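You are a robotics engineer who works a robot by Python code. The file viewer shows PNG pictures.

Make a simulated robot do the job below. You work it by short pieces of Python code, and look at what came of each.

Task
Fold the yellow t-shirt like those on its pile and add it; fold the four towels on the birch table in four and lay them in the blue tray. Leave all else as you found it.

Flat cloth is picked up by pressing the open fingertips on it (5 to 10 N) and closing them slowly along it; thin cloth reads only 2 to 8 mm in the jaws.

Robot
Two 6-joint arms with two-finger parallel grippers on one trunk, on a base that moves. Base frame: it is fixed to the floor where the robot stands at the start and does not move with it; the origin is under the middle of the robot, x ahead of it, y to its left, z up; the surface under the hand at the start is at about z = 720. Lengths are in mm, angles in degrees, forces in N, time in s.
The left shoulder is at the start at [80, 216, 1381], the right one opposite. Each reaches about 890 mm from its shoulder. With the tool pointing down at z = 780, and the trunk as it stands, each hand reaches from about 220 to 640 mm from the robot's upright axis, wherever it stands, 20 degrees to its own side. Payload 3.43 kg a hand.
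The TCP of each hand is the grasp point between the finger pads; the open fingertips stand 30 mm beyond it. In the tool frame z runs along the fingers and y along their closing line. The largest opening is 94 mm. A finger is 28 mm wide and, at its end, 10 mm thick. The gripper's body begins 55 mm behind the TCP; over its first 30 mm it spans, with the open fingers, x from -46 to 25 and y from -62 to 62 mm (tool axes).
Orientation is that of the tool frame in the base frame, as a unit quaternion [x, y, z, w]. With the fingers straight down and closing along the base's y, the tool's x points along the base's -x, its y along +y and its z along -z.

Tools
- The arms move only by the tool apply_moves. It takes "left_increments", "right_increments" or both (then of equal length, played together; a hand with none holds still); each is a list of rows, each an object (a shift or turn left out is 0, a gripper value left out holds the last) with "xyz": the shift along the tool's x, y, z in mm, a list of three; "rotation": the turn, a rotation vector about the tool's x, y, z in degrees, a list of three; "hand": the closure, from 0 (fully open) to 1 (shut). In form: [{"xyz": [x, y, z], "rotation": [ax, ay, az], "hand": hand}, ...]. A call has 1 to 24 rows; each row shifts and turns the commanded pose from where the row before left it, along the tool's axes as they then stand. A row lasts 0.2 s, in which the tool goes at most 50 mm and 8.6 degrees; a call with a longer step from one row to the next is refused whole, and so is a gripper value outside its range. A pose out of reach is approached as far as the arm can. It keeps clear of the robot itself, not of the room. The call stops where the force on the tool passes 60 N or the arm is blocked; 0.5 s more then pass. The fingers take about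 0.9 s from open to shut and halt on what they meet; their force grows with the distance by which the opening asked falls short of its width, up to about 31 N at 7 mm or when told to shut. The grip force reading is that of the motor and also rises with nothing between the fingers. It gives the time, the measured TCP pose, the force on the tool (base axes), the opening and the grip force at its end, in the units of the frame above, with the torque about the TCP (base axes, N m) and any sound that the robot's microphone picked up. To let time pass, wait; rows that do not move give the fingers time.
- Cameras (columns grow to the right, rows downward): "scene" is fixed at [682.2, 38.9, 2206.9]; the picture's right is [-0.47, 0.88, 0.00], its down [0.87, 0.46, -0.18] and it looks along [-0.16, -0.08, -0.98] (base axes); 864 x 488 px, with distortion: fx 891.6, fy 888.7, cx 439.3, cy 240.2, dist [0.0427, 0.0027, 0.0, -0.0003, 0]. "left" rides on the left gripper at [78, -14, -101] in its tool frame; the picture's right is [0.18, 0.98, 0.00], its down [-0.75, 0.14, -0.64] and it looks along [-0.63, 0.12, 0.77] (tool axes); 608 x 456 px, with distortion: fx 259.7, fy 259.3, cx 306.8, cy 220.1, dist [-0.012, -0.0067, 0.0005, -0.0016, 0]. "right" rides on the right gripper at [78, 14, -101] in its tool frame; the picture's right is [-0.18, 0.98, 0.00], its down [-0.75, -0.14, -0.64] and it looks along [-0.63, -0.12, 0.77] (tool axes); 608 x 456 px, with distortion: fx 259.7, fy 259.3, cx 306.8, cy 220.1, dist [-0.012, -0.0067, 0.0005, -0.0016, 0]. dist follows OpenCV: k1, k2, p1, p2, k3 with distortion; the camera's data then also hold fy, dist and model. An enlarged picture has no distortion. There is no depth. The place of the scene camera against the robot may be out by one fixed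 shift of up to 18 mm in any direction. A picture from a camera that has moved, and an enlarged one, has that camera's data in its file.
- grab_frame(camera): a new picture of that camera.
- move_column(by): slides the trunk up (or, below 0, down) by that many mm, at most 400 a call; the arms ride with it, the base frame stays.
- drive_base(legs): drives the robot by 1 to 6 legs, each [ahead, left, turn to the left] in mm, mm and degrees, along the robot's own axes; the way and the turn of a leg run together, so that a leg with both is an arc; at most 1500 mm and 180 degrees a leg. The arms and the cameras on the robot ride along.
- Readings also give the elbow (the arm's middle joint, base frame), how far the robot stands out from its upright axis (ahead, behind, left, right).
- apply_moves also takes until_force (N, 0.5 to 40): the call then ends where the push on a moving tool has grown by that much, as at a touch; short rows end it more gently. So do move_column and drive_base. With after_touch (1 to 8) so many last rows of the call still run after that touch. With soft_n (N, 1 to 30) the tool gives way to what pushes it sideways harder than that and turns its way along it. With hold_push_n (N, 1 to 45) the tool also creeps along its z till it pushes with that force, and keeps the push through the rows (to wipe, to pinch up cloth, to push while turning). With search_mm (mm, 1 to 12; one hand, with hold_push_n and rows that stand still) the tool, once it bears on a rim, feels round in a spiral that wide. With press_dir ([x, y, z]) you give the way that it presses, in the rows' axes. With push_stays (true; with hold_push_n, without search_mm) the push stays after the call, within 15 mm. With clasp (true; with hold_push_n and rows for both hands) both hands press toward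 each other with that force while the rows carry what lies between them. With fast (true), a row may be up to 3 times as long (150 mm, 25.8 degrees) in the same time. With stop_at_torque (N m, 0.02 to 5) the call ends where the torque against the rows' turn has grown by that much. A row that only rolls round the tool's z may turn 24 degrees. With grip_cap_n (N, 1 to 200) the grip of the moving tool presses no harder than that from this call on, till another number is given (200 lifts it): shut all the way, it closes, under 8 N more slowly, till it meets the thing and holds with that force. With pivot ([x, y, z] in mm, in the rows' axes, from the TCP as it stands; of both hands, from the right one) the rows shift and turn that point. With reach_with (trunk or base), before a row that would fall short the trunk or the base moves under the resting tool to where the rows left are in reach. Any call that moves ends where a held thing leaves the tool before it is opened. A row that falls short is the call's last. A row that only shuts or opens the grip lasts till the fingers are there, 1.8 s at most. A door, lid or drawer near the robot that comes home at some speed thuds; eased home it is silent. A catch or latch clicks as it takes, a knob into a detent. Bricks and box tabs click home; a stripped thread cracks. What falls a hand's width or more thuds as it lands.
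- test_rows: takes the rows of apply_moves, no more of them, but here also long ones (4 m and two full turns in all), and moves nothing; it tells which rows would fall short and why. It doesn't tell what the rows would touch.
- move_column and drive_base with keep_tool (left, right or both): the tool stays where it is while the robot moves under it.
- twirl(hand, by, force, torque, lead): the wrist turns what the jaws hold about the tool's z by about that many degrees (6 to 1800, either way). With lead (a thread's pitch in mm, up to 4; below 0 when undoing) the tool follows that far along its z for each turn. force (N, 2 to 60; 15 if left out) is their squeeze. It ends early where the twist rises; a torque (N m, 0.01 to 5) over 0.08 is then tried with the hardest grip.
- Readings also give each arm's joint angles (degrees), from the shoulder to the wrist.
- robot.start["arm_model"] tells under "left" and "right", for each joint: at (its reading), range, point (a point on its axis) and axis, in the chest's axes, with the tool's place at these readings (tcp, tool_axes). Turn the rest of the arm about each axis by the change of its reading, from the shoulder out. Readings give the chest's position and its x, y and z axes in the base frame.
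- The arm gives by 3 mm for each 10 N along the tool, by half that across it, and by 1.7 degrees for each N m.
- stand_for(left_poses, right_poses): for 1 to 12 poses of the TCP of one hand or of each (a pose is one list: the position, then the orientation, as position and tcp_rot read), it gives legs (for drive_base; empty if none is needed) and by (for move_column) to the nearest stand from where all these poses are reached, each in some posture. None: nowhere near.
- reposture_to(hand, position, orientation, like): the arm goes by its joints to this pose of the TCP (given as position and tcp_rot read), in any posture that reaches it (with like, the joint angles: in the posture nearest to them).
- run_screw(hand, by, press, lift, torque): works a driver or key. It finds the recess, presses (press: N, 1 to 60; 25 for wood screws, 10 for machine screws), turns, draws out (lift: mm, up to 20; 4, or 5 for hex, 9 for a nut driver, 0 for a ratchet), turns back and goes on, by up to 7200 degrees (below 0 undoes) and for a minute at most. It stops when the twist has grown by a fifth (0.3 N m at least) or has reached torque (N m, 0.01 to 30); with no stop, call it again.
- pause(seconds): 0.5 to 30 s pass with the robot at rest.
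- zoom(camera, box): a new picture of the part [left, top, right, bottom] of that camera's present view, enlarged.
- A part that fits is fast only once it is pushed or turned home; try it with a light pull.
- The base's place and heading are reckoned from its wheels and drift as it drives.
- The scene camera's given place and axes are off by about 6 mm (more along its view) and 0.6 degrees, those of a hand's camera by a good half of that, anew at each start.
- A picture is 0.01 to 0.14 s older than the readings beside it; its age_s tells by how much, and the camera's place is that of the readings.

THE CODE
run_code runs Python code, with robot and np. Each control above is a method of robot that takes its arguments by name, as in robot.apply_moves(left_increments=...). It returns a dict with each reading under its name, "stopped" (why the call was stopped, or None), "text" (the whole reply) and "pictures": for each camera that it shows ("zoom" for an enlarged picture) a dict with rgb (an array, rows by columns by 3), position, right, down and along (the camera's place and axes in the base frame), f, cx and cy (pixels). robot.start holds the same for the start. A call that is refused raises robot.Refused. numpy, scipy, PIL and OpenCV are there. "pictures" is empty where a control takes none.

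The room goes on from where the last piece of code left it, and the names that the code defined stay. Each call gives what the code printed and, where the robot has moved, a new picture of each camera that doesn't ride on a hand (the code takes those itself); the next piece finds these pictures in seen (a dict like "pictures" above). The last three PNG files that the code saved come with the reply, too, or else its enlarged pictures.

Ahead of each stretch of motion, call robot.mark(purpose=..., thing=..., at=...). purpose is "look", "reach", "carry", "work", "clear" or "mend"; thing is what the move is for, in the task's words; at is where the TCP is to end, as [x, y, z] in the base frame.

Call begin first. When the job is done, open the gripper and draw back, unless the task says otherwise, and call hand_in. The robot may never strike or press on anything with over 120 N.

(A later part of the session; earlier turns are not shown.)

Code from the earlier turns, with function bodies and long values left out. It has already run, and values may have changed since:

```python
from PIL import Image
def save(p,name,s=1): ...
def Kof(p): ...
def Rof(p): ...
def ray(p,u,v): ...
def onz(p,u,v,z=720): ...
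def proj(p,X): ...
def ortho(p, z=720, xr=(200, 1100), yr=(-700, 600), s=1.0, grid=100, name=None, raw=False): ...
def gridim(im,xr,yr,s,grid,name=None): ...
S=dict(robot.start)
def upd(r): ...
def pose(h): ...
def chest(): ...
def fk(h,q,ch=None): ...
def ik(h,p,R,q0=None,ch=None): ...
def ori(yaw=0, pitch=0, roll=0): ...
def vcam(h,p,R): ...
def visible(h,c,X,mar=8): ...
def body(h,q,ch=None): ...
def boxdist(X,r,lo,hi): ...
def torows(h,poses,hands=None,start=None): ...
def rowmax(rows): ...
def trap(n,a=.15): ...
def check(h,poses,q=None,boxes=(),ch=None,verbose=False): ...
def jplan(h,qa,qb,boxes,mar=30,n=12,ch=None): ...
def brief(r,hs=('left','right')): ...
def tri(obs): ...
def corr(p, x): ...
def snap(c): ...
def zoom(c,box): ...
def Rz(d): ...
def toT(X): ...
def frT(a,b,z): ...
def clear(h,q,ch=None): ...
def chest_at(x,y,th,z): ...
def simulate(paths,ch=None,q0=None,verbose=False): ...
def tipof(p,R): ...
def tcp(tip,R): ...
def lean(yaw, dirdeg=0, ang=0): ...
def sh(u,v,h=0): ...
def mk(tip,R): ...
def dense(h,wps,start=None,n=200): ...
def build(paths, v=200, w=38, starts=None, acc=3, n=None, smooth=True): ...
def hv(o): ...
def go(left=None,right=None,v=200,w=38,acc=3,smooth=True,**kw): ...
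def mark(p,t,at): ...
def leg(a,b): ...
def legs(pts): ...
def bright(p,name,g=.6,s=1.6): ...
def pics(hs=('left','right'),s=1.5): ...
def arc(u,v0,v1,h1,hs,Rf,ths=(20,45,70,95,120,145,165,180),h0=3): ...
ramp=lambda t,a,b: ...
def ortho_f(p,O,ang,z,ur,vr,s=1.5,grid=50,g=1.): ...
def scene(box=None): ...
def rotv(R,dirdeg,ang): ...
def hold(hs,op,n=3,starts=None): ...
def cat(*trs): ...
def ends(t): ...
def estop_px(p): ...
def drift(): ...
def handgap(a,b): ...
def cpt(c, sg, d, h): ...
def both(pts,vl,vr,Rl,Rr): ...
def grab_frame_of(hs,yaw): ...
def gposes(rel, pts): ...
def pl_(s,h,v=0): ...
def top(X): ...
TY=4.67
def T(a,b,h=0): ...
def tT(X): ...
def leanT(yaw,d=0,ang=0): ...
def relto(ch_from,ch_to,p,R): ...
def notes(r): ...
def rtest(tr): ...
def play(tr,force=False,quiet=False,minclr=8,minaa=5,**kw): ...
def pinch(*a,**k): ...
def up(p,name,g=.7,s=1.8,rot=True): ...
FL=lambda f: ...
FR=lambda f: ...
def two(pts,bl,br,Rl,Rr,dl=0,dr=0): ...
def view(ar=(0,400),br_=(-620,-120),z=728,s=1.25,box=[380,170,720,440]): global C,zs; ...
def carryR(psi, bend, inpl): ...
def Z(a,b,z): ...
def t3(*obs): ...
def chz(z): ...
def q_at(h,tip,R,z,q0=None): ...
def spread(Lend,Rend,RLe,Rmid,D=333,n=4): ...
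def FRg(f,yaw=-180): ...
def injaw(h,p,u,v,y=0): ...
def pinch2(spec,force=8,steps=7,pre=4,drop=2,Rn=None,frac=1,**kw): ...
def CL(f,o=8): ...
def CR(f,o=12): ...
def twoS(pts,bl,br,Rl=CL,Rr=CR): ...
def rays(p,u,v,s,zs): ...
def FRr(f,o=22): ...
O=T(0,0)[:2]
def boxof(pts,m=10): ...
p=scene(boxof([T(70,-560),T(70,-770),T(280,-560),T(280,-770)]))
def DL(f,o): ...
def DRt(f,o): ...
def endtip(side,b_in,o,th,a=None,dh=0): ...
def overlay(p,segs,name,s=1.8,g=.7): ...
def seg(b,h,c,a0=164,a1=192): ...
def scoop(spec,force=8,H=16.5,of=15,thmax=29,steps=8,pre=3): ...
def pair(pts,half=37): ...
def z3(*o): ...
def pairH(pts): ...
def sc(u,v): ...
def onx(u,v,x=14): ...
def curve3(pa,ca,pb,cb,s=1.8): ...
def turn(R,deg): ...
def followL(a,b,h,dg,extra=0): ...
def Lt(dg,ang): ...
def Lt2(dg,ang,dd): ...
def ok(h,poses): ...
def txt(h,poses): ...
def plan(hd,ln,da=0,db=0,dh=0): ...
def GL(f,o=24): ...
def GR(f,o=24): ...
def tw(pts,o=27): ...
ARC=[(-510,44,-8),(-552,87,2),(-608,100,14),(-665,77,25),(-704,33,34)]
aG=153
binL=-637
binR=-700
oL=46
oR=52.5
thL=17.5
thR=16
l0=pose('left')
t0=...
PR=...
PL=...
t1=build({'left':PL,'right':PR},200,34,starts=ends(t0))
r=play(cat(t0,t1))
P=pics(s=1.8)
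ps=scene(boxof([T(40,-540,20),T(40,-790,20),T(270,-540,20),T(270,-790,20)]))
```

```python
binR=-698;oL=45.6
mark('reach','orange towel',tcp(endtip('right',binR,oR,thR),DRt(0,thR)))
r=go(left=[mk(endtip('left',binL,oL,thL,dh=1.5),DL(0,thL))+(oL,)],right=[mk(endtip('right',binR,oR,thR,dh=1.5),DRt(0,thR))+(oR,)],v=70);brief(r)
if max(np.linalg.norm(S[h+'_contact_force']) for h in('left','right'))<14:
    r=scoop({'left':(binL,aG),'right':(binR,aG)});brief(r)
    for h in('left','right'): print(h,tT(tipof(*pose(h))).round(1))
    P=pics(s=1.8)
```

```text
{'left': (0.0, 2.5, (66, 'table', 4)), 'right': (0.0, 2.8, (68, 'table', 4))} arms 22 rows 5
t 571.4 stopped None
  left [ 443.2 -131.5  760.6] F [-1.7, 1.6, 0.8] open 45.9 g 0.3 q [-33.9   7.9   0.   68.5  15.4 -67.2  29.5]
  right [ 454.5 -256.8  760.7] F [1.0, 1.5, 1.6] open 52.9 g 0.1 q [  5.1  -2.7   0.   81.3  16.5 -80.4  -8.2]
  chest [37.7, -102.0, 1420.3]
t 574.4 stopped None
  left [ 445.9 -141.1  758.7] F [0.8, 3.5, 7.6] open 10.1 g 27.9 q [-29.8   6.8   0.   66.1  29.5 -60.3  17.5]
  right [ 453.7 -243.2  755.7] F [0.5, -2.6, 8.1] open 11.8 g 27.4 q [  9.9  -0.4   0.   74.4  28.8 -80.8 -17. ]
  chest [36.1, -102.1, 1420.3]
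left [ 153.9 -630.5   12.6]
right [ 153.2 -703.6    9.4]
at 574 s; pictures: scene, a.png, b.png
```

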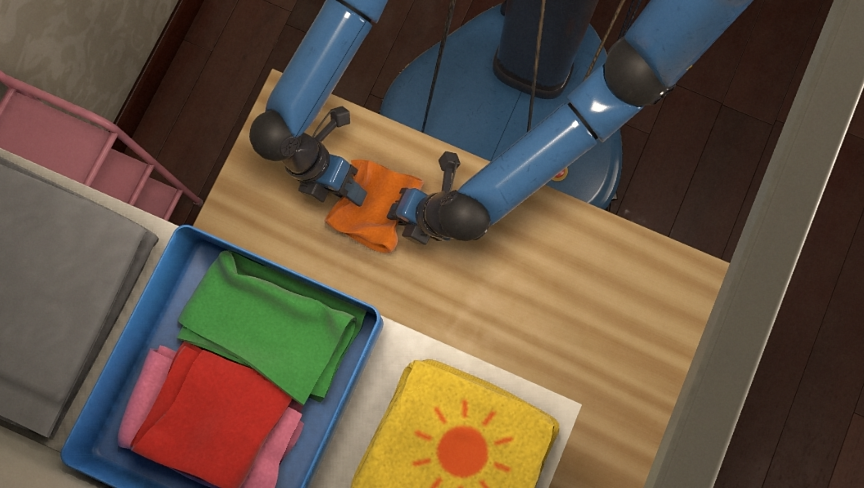

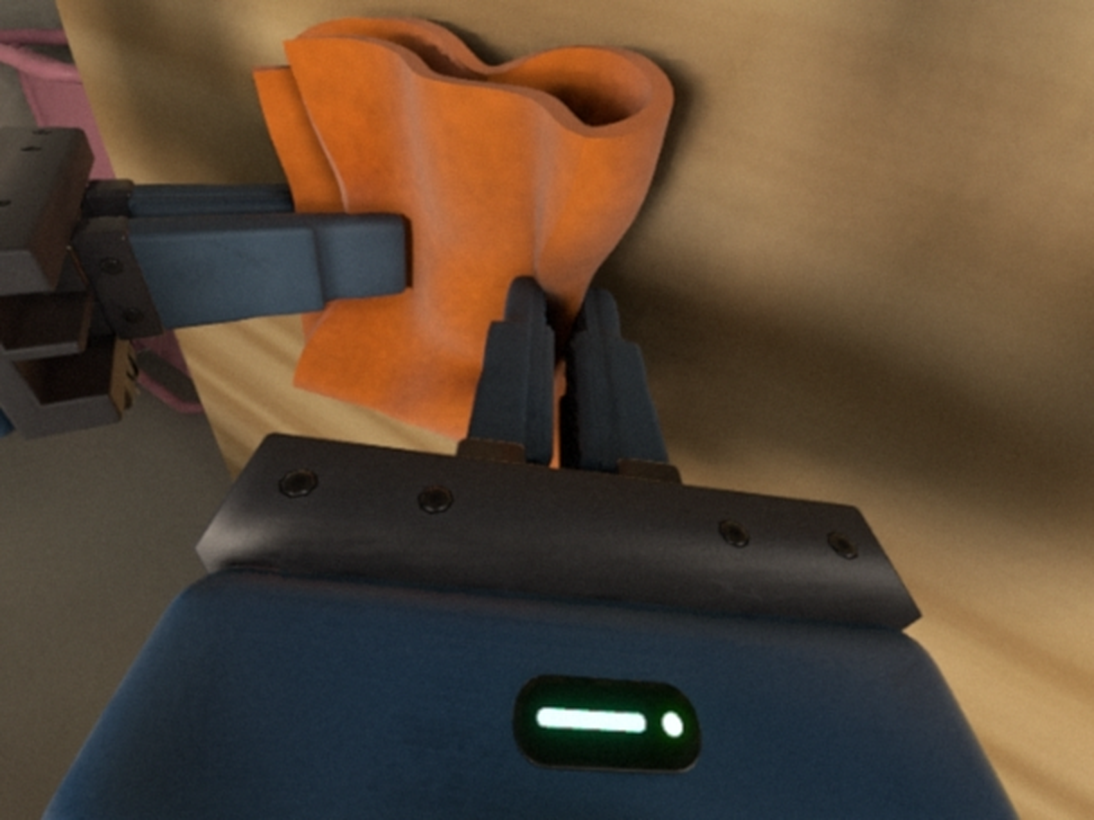

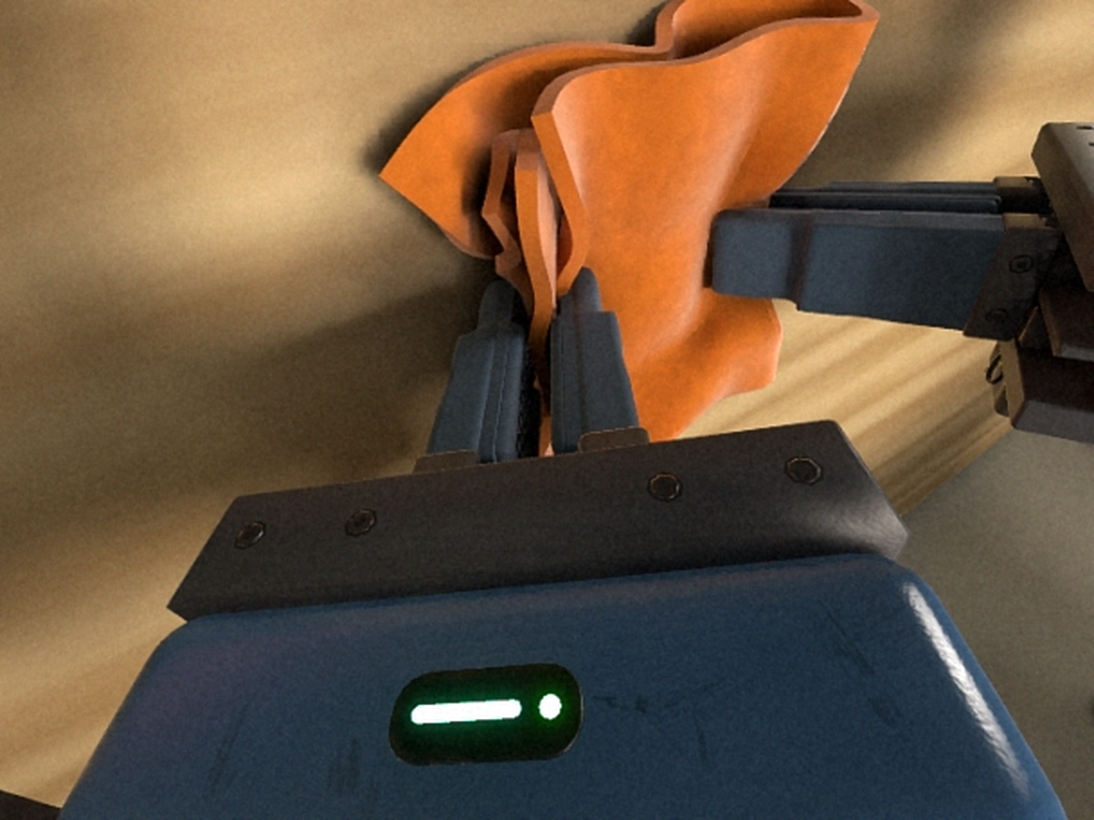

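```python
mark('carry','orange towel',pose('right')[0]+[0,0,89])
r=upd(robot.move_column(by=float(1509-S['chest position'][2])));brief(r)
P=pics(s=1.8)
ps=scene(boxof([T(50,-560,100),T(50,-770,100),T(260,-560,100),T(260,-770,100)]));save(ps,'c.png')
```

```text
t 576.0 stopped None
  left [ 444.6 -141.2  842.7] F [-0.5, 2.2, -1.5] open 9.2 g 25.8 q [-30.    7.    0.   65.4  29.3 -60.   17.6]
  right [ 453.7 -242.4  840.2] F [0.9, 0.9, -1.4] open 11.2 g 24.5 q [  9.7  -0.3   0.   73.9  28.6 -80.3 -16.8]
  chest [37.7, -102.1, 1508.3]
at 576 s; pictures: scene, a.png, b.png, c.png
```

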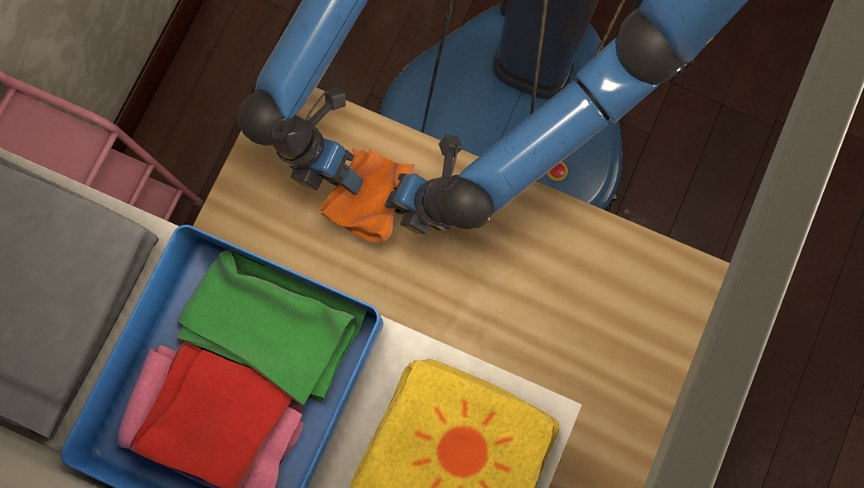

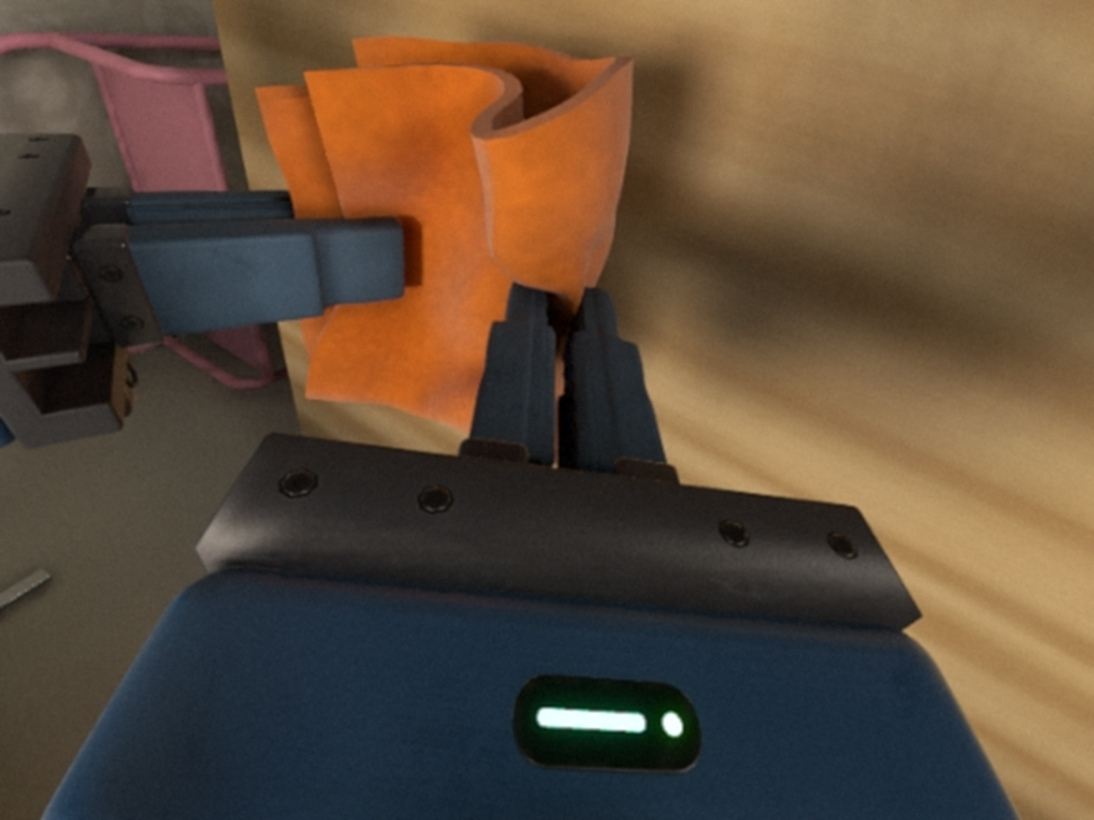

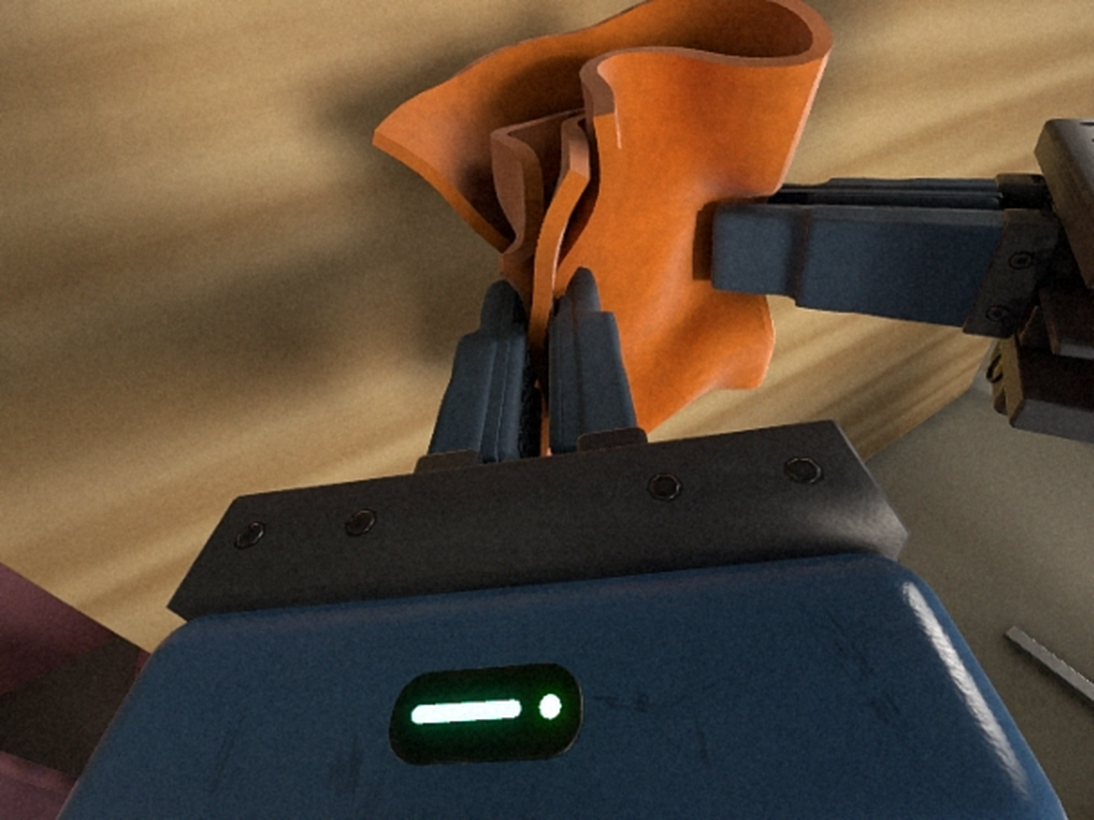

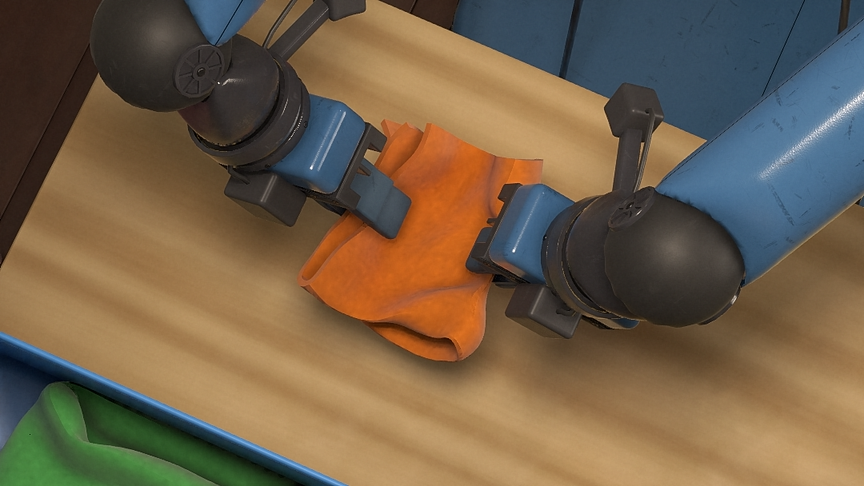

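```python
pl,pr=P['left'],P['right']
print('L1 corner',t3((pl,354,38,1.8),(pr,373,141,1.8)))
print('L3 corner',t3((pl,257,89,1.8),(pr,585,178,1.8)))
print('L4 corner',t3((pl,304,73,1.8),(pr,612,112,1.8)))
print('fold near',t3((pl,633,60,1.8),(pr,770,-10,1.8)))
for h in('left','right'): print(h,tT(tipof(*pose(h))).round(1))
zr=zoom('right',[190,10,400,200]);up(zr,'b.png',g=.7,s=1.8)
```

```text
L1 corner (array([  95.8, -732.2,   74.9]), [0.0, 0.0])
L3 corner (array([ 104.3, -703.9,  132.6]), [0.3, 0.3])
L4 corner (array([  97.1, -692.4,  127.3]), [1.4, 1.4])
fold near (array([  82.7, -621.5,  101.1]), [0.7, 0.7])
left [ 152.5 -630.4   96.5]
right [ 153.3 -702.9   93.9]
at 576 s; pictures: b.png
```

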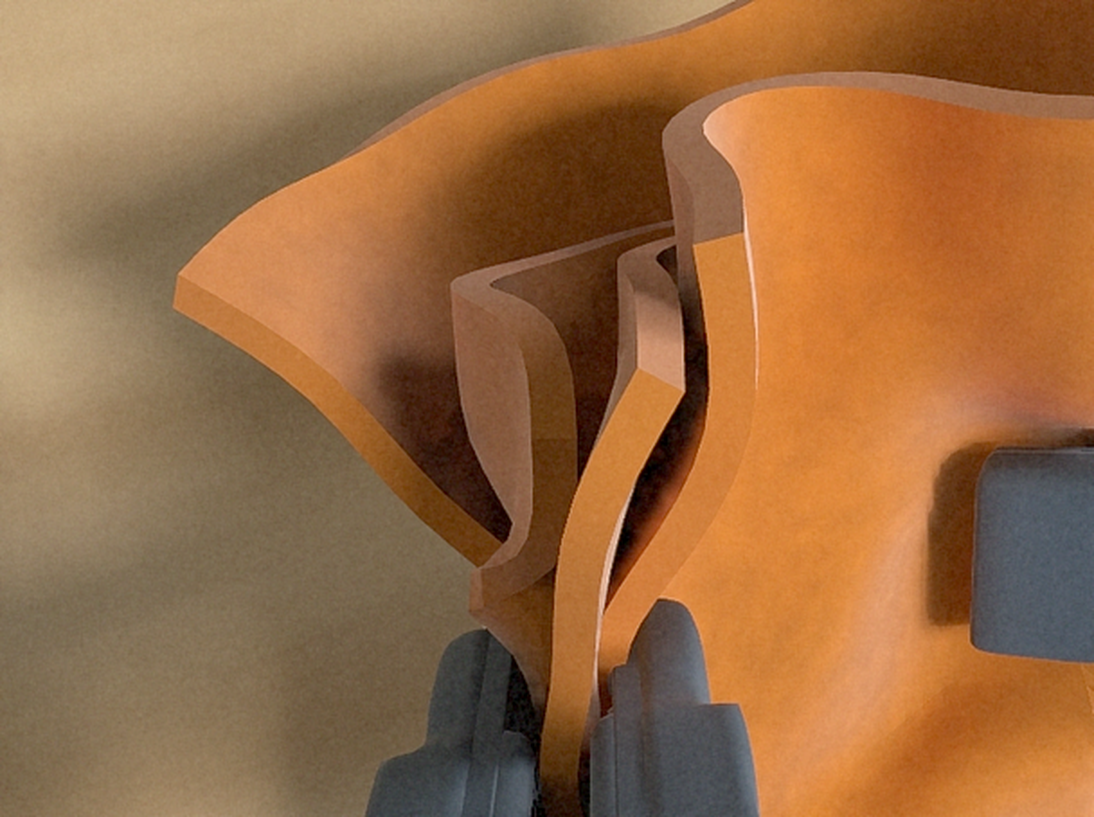

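```python
CARRY=[(165,920,2,28,-667),(195,1060,13,26,-667),(228,1190,31,25,-667),(278,1268,42,25,-667),(345,1285,42,25,-667),(410,1268,29,25,-667),(432,1230,16,25,-667),(431,1195,8,24,-667)]
PP=pair(CARRY,37.5)
tr=build(PP,200,32)
mark('carry','orange towel',PP['right'][-1][0])
r=play(tr);brief(r)
P=pics(s=1.8)
ps=scene(boxof([Z(330,-530,1150),Z(330,-810,1150),Z(640,-530,1150),Z(640,-810,1150)]));save(ps,'c.png')
```

```text
{'left': (0.0, 11.3, (48, 'trayL', 20)), 'right': (0.0, 11.5, (48, 'trayR', 20))} arms 13 rows 21
t 580.7 stopped None
  left [ 719.2 -119.6 1222.6] F [-0.4, 0.5, 1.6] open 9.2 g 25.6 q [-19.6  50.5   0.   64.8  20.  -98.7  24.4]
  right [ 727.  -220.2 1221.9] F [1.0, 1.4, -0.2] open 10.6 g 23.6 q [   4.    44.8    0.    75.9   26.8 -112.3    6. ]
  chest [38.0, -102.0, 1508.3]
at 581 s; pictures: scene, a.png, b.png, c.png
```

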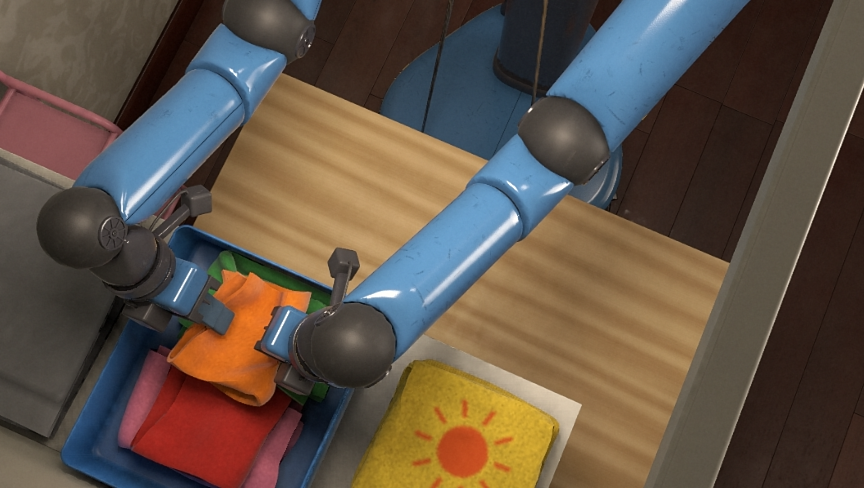

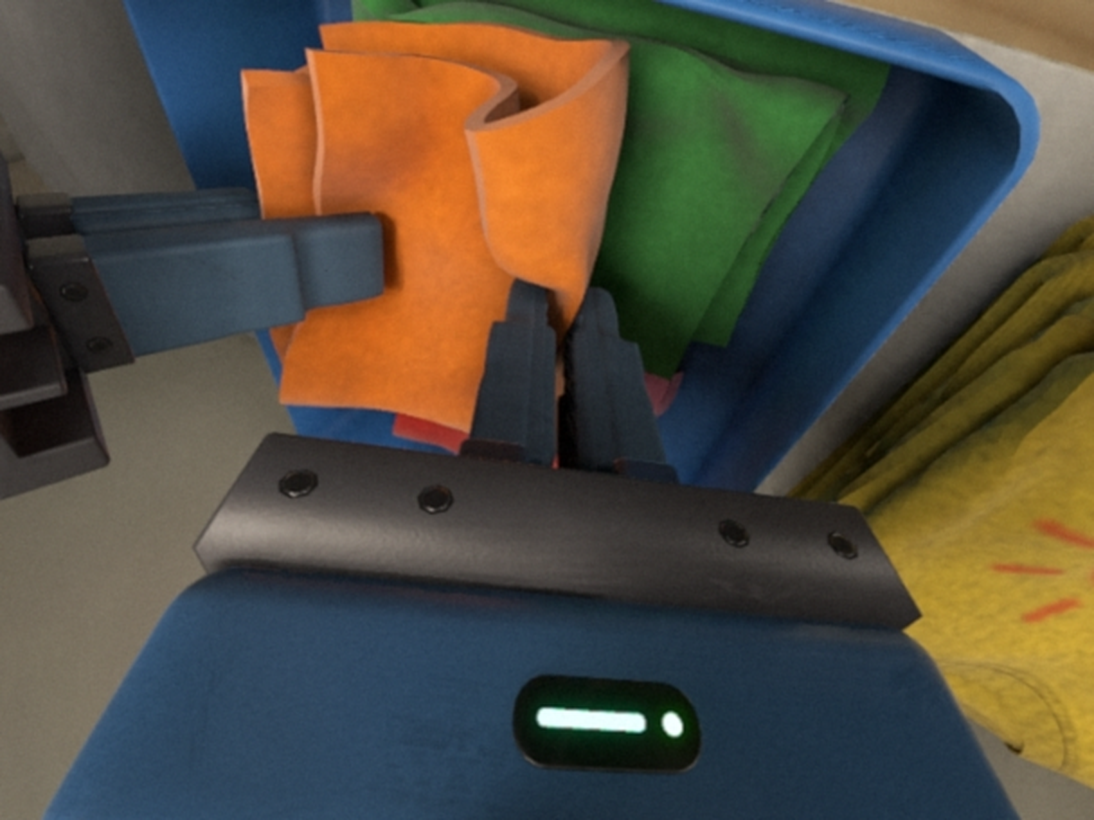

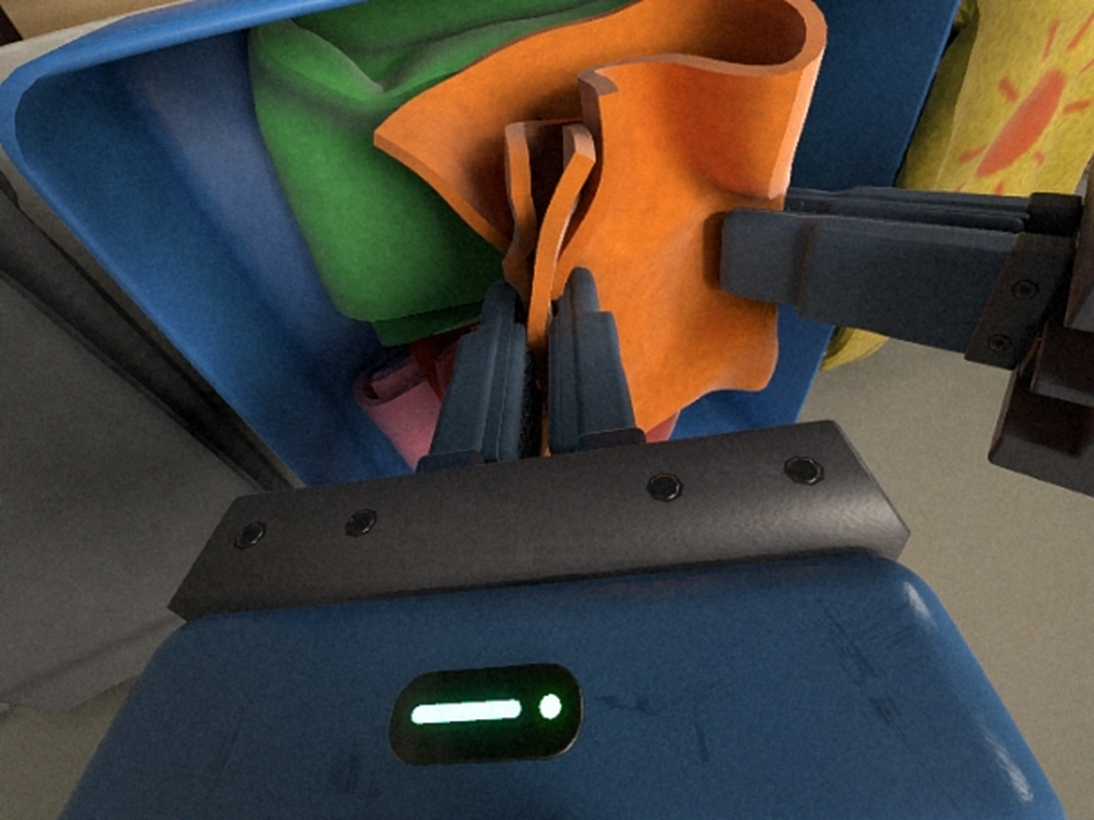

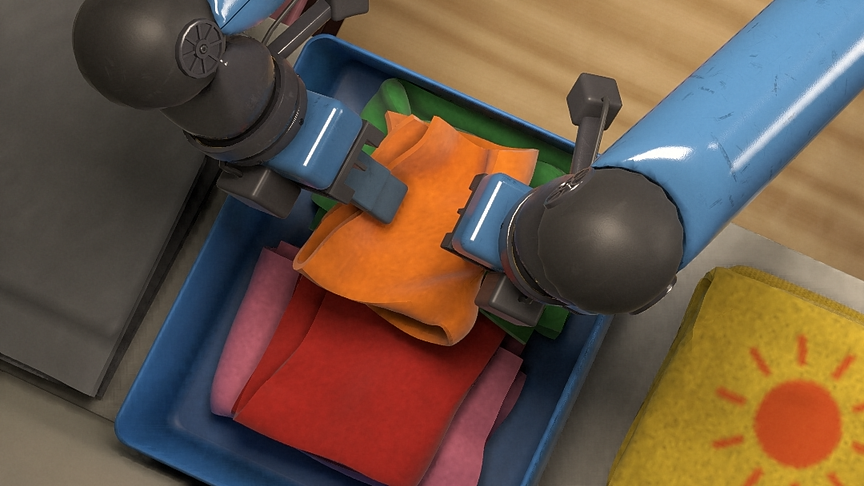

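```python
D1=pairH([(428,1172,6,23.5,-667,37.5,None),(426,1153,4,23,-667,38,None)])
t1=build(D1,70,30)
D2=pairH([(426,1153,4,21,-667,44,24),(426,1153,4,19,-667,51,36),(426,1154,4,17,-667,58,48),(426,1159,5,15,-667,64,48)])
t2=build(D2,28,30,starts=ends(t1),acc=1)
D3=pairH([(426,1177,8,14,-667,70,48),(424,1215,15,14,-667,84,48),(412,1258,26,14,-667,125,48)])
t3_=build(D3,110,30,starts=ends(t2))
print(simulate(cat(t1,t2,t3_))[:2],rtest(cat(t1,t2,t3_)))
mark('carry','orange towel',D1['right'][-1][0])
r=play(t1,minclr=-1);brief(r)
if max(np.linalg.norm(S[h+'_contact_force']) for h in('left','right'))<10:
    mark('clear','orange towel',D3['right'][-1][0])
    r=play(cat(t2,t3_),minclr=-1);brief(r)
    P=pics(s=1.8)
    ps=scene(boxof([Z(330,-530,1150),Z(330,-810,1150),Z(640,-530,1150),Z(640,-810,1150)]));up(ps,'c.png',g=.85,s=1.3)
```

```text
({'left': {'err': np.float64(0.0), 'dq': np.float64(6.4), 'clr': (10, 'trayL', 5)}, 'right': {'err': np.float64(0.0), 'dq': np.float64(5.0), 'clr': (10, 'trayR', 5)}}, 12) every row is in reach
{'left': (0.0, 2.0, (10, 'trayL', 5)), 'right': (0.0, 1.6, (10, 'trayR', 5))} arms 12 rows 6
t 582.3 stopped None
  left [ 715.6 -120.2 1180. ] F [-0.9, 1.7, 2.2] open 9.2 g 24.8 q [-19.6  50.5   0.   57.4  20.6 -95.7  22.8]
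  right [ 723.1 -219.9 1180.7] F [0.5, 1.9, 0.5] open 10.6 g 23.7 q [   3.6   43.7    0.    70.7   24.9 -110.     5.2]
  chest [38.2, -101.9, 1508.3]
{'left': (0.0, 6.4, (12, 'trayL', 0)), 'right': (0.0, 5.0, (12, 'trayR', 0))} arms 16 rows 14
t 585.8 stopped None
  left [ 683.5  -40.8 1284.6] F [0.4, 1.7, 0.7] open 48.2 g 0.1 q [ -18.1   40.4    0.    96.8    5.5 -108.5   18.5]
  right [ 705.9 -304.4 1284.3] F [-0.2, -0.2, 0.8] open 48.4 g 0.1 q [  10.4   38.5    0.   100.6   20.3 -114.4   -1.2]
  chest [38.4, -102.1, 1508.3]
at 586 s; pictures: scene, a.png, b.png, c.png
```

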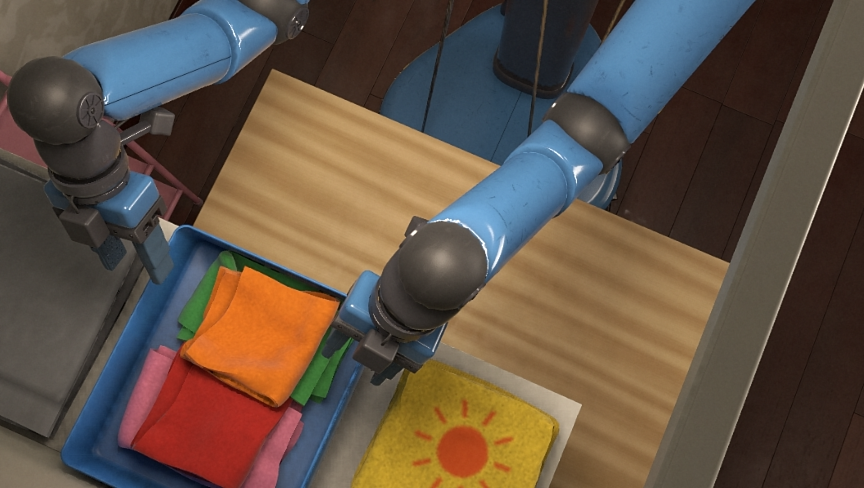

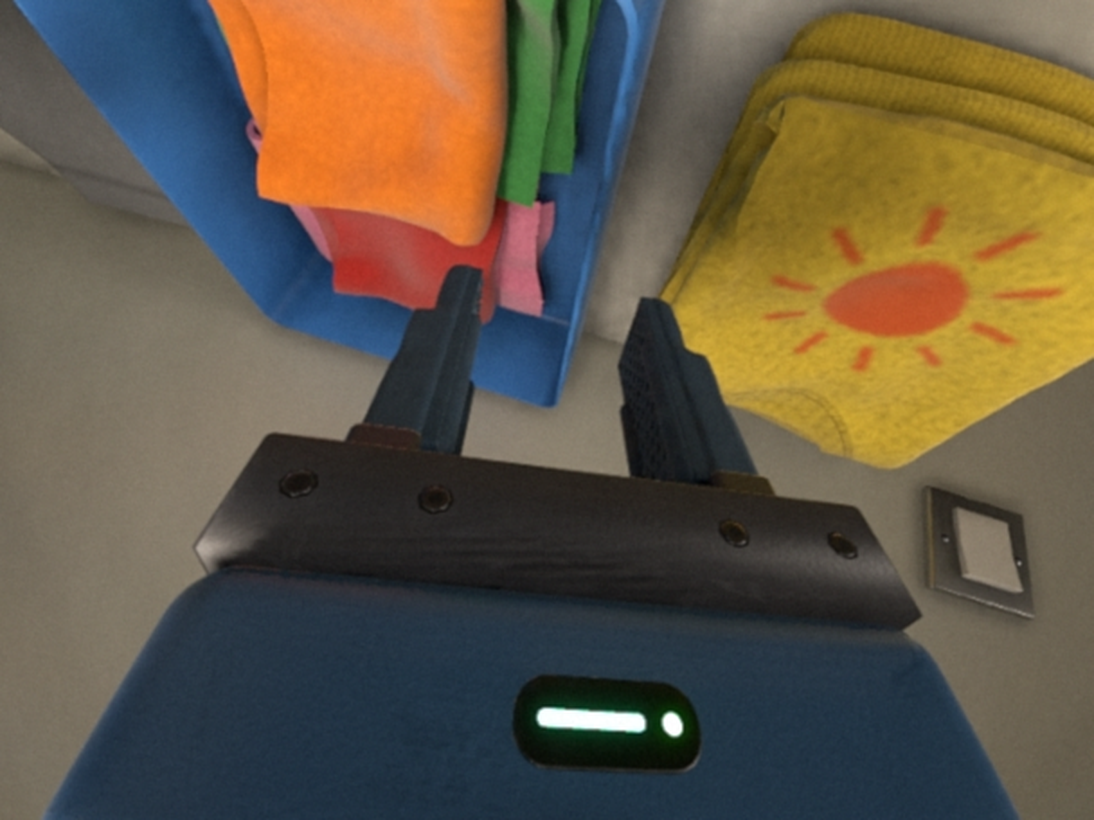

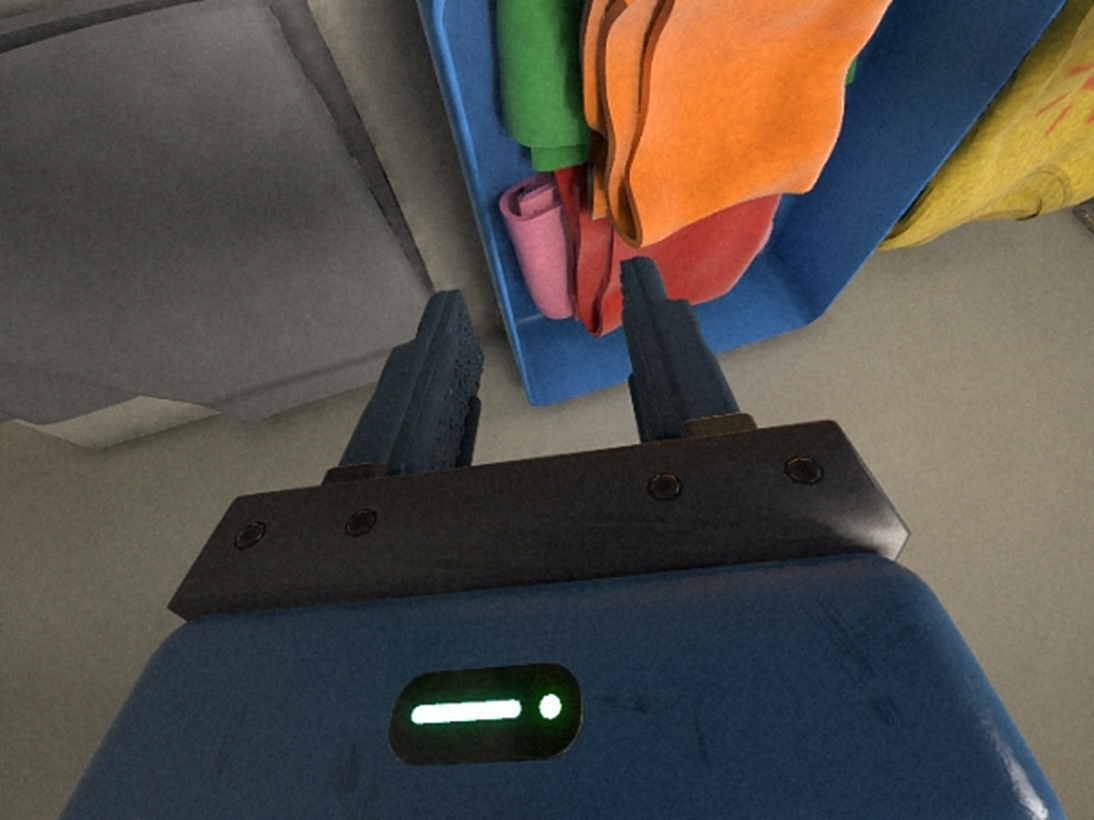

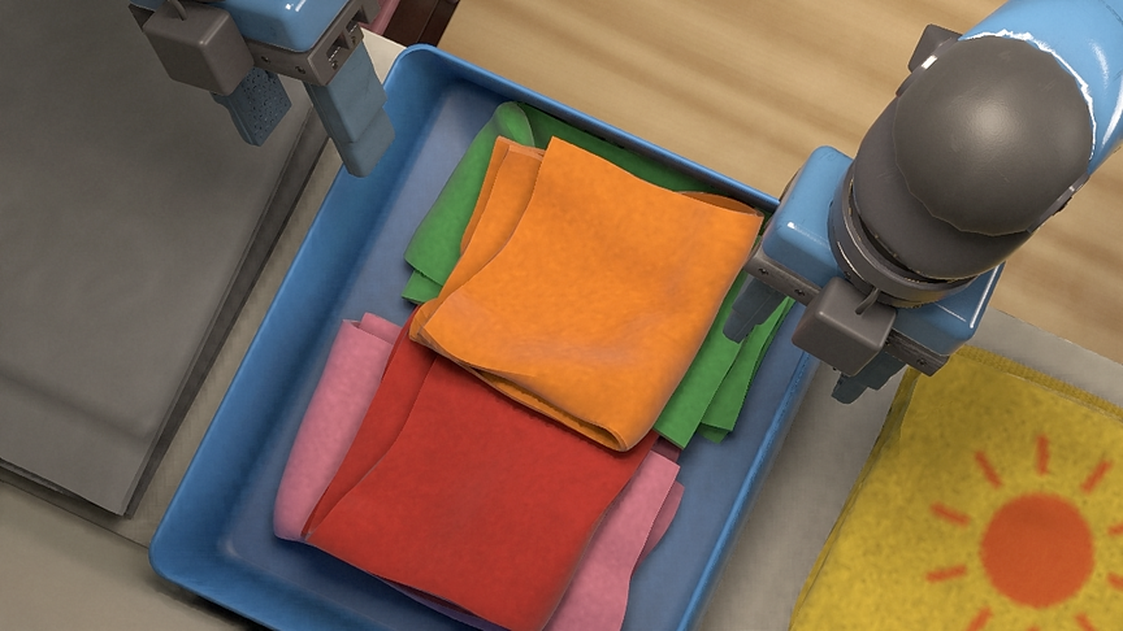

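```python
pl,pr=P['left'],P['right']
print('far right',z3((pl,260,196,1.8),(pr,640,247,1.8),(ps,424,331,1.3)))
print('far left',z3((pl,474,244,1.8),(ps,627,447,1.3)))
print('red far right',z3((pl,334,291,1.8),(pr,598,335,1.8),(ps,305,530,1.3)))
Image.fromarray(ortho_f(ps,O,TY,1150,(320,650),(-820,-520),s=3,grid=20,g=.85)).save('a.png')
zr=zoom('right',[260,0,420,200]);up(zr,'b.png',g=.8,s=1.8)
```

```text
far right (array([ 476., -723., 1190.]), [2.1, 2.8, 3.1])
far left (array([ 485., -605., 1176.]), [0.4, 0.4])
red far right (array([ 591., -736., 1168.]), [3.2, 1.3, 2.5])
at 586 s; pictures: a.png, b.png
```

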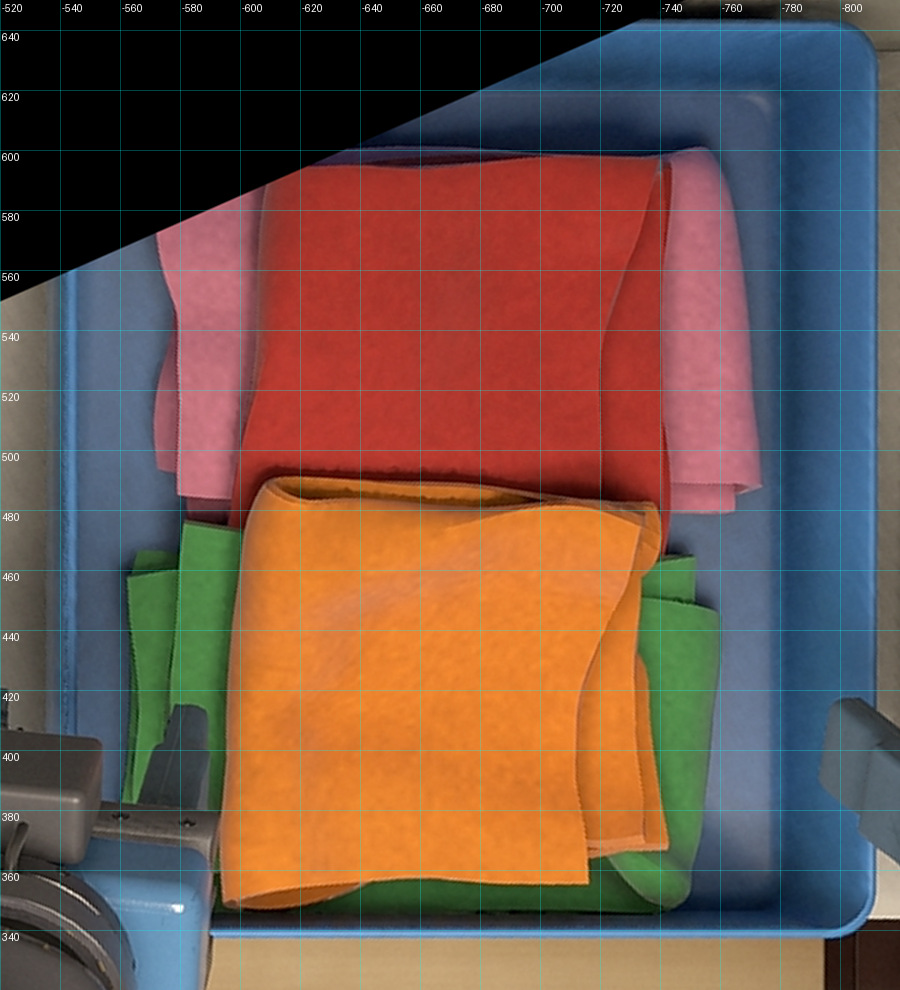

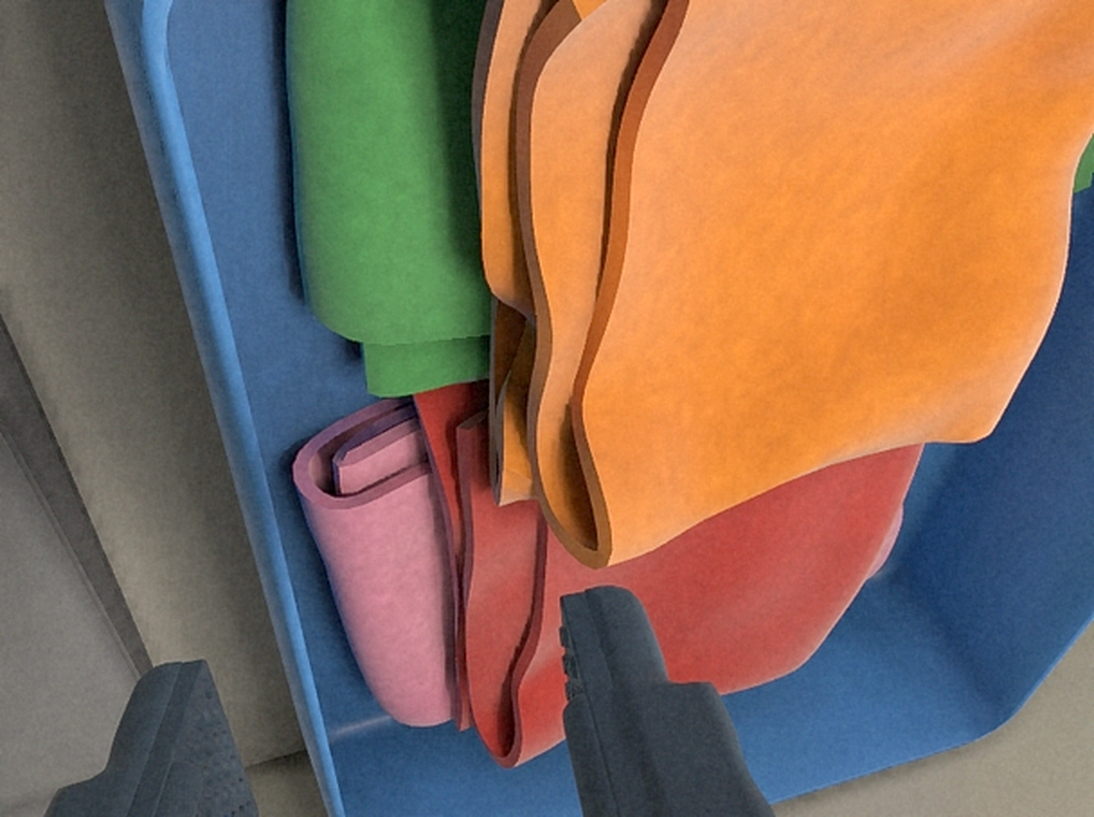

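```python
PL=[mk(Z(320,-470,1262),DL(36,12))+(90,),mk(Z(215,-380,1215),DL(38,8))+(90,)]
PR=[mk(Z(320,-820,1262),DRt(37,12))+(90,),mk(Z(215,-850,1215),DRt(40,8))+(90,)]
mark('clear','orange towel',PR[-1][0])
r=go(left=PL,right=PR,v=200);brief(r)
p=scene();s0=robot.start['pictures']['scene']['rgb']
Image.fromarray(np.vstack([s0,p['rgb']])).resize((1296,1464),Image.LANCZOS).save('a.png')
P={h:snap(h) for h in('left','right')};up(P['left'],'b.png',g=.8);up(P['right'],'c.png',g=.8)
```

```text
{'left': (2.0, 9.6, (58, 'trayL', 0)), 'right': (2.9, 8.3, (55, 'trayR', 0))} arms 163 rows 9
Traceback (most recent call last):
  File "code240", line 5, in <module>
    r=go(left=PL,right=PR,v=200);brief(r)
  File "code16", line 45, in go
    return play(build(paths,v,w,acc=acc,smooth=smooth),**kw)
  File "code56", line 11, in play
    if not force and (any(r['err']>4 or r['clr'][0]<minclr or r['dq']>22 for r in rep.values()) or aa<minaa or 'every row' not in txt): raise Exception('path check failed: '+txt)
                                                                                                                                        ^^^^^^^^^^^^^^^^^^^^^^^^^^^^^^^^^^^^^^^^^^
Exception: path check failed: left hand would fall short: row 9 (row 9: joint 3 at its end (1 is at the shoulder); short by 5.0 mm and 0.0 degrees; no clear posture reaches the last pose from here; it does with the base 0.0 mm ahead and 100.0 to the left; it does with the tool turned by [-12.0, -1.0, -9.0] degrees about the base axes; with reach_with the robot looks for a place from which the rows are in reach)
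at 586 s; pictures: scene
```

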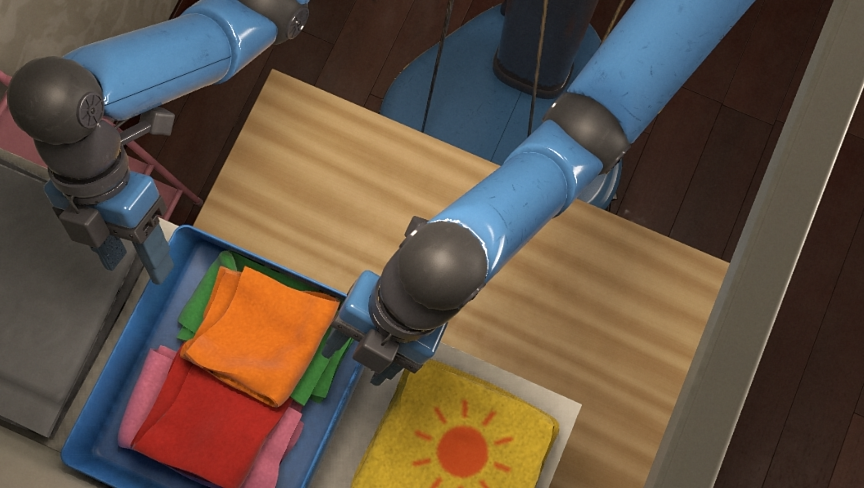

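```python
PL=[mk(Z(315,-480,1250),DL(36,12))+(90,),mk(Z(225,-420,1170),DL(30,8))+(90,)]
PR=[mk(Z(315,-820,1250),DRt(37,12))+(90,),mk(Z(225,-850,1170),DRt(32,8))+(90,)]
mark('clear','orange towel',PR[-1][0])
r=go(left=PL,right=PR,v=200);brief(r)
p=scene();s0=robot.start['pictures']['scene']['rgb']
Image.fromarray(np.vstack([s0,p['rgb']])).resize((1296,1464),Image.LANCZOS).save('a.png')
P={h:snap(h) for h in('left','right')};up(P['left'],'b.png',g=.8);up(P['right'],'c.png',g=.8)
```

```text
{'left': (0.0, 9.3, (57, 'trayL', 0)), 'right': (2.0, 8.1, (54, 'trayR', 0))} arms 162 rows 9
t 588.0 stopped None
  left [ 485.7   63.1 1195.7] F [0.9, 1.6, 2.7] open 90.2 g 0.1 q [ -11.7    2.6    0.   138.3    2.2 -109.6   10.9]
  right [ 520.9 -374.5 1195.1] F [0.3, -0.4, 1.2] open 90.2 g 0.1 q [  24.2    4.5    0.   135.1   21.5 -111.7  -14.1]
  chest [38.2, -102.0, 1508.3]
at 588 s; pictures: scene, a.png, b.png, c.png
```

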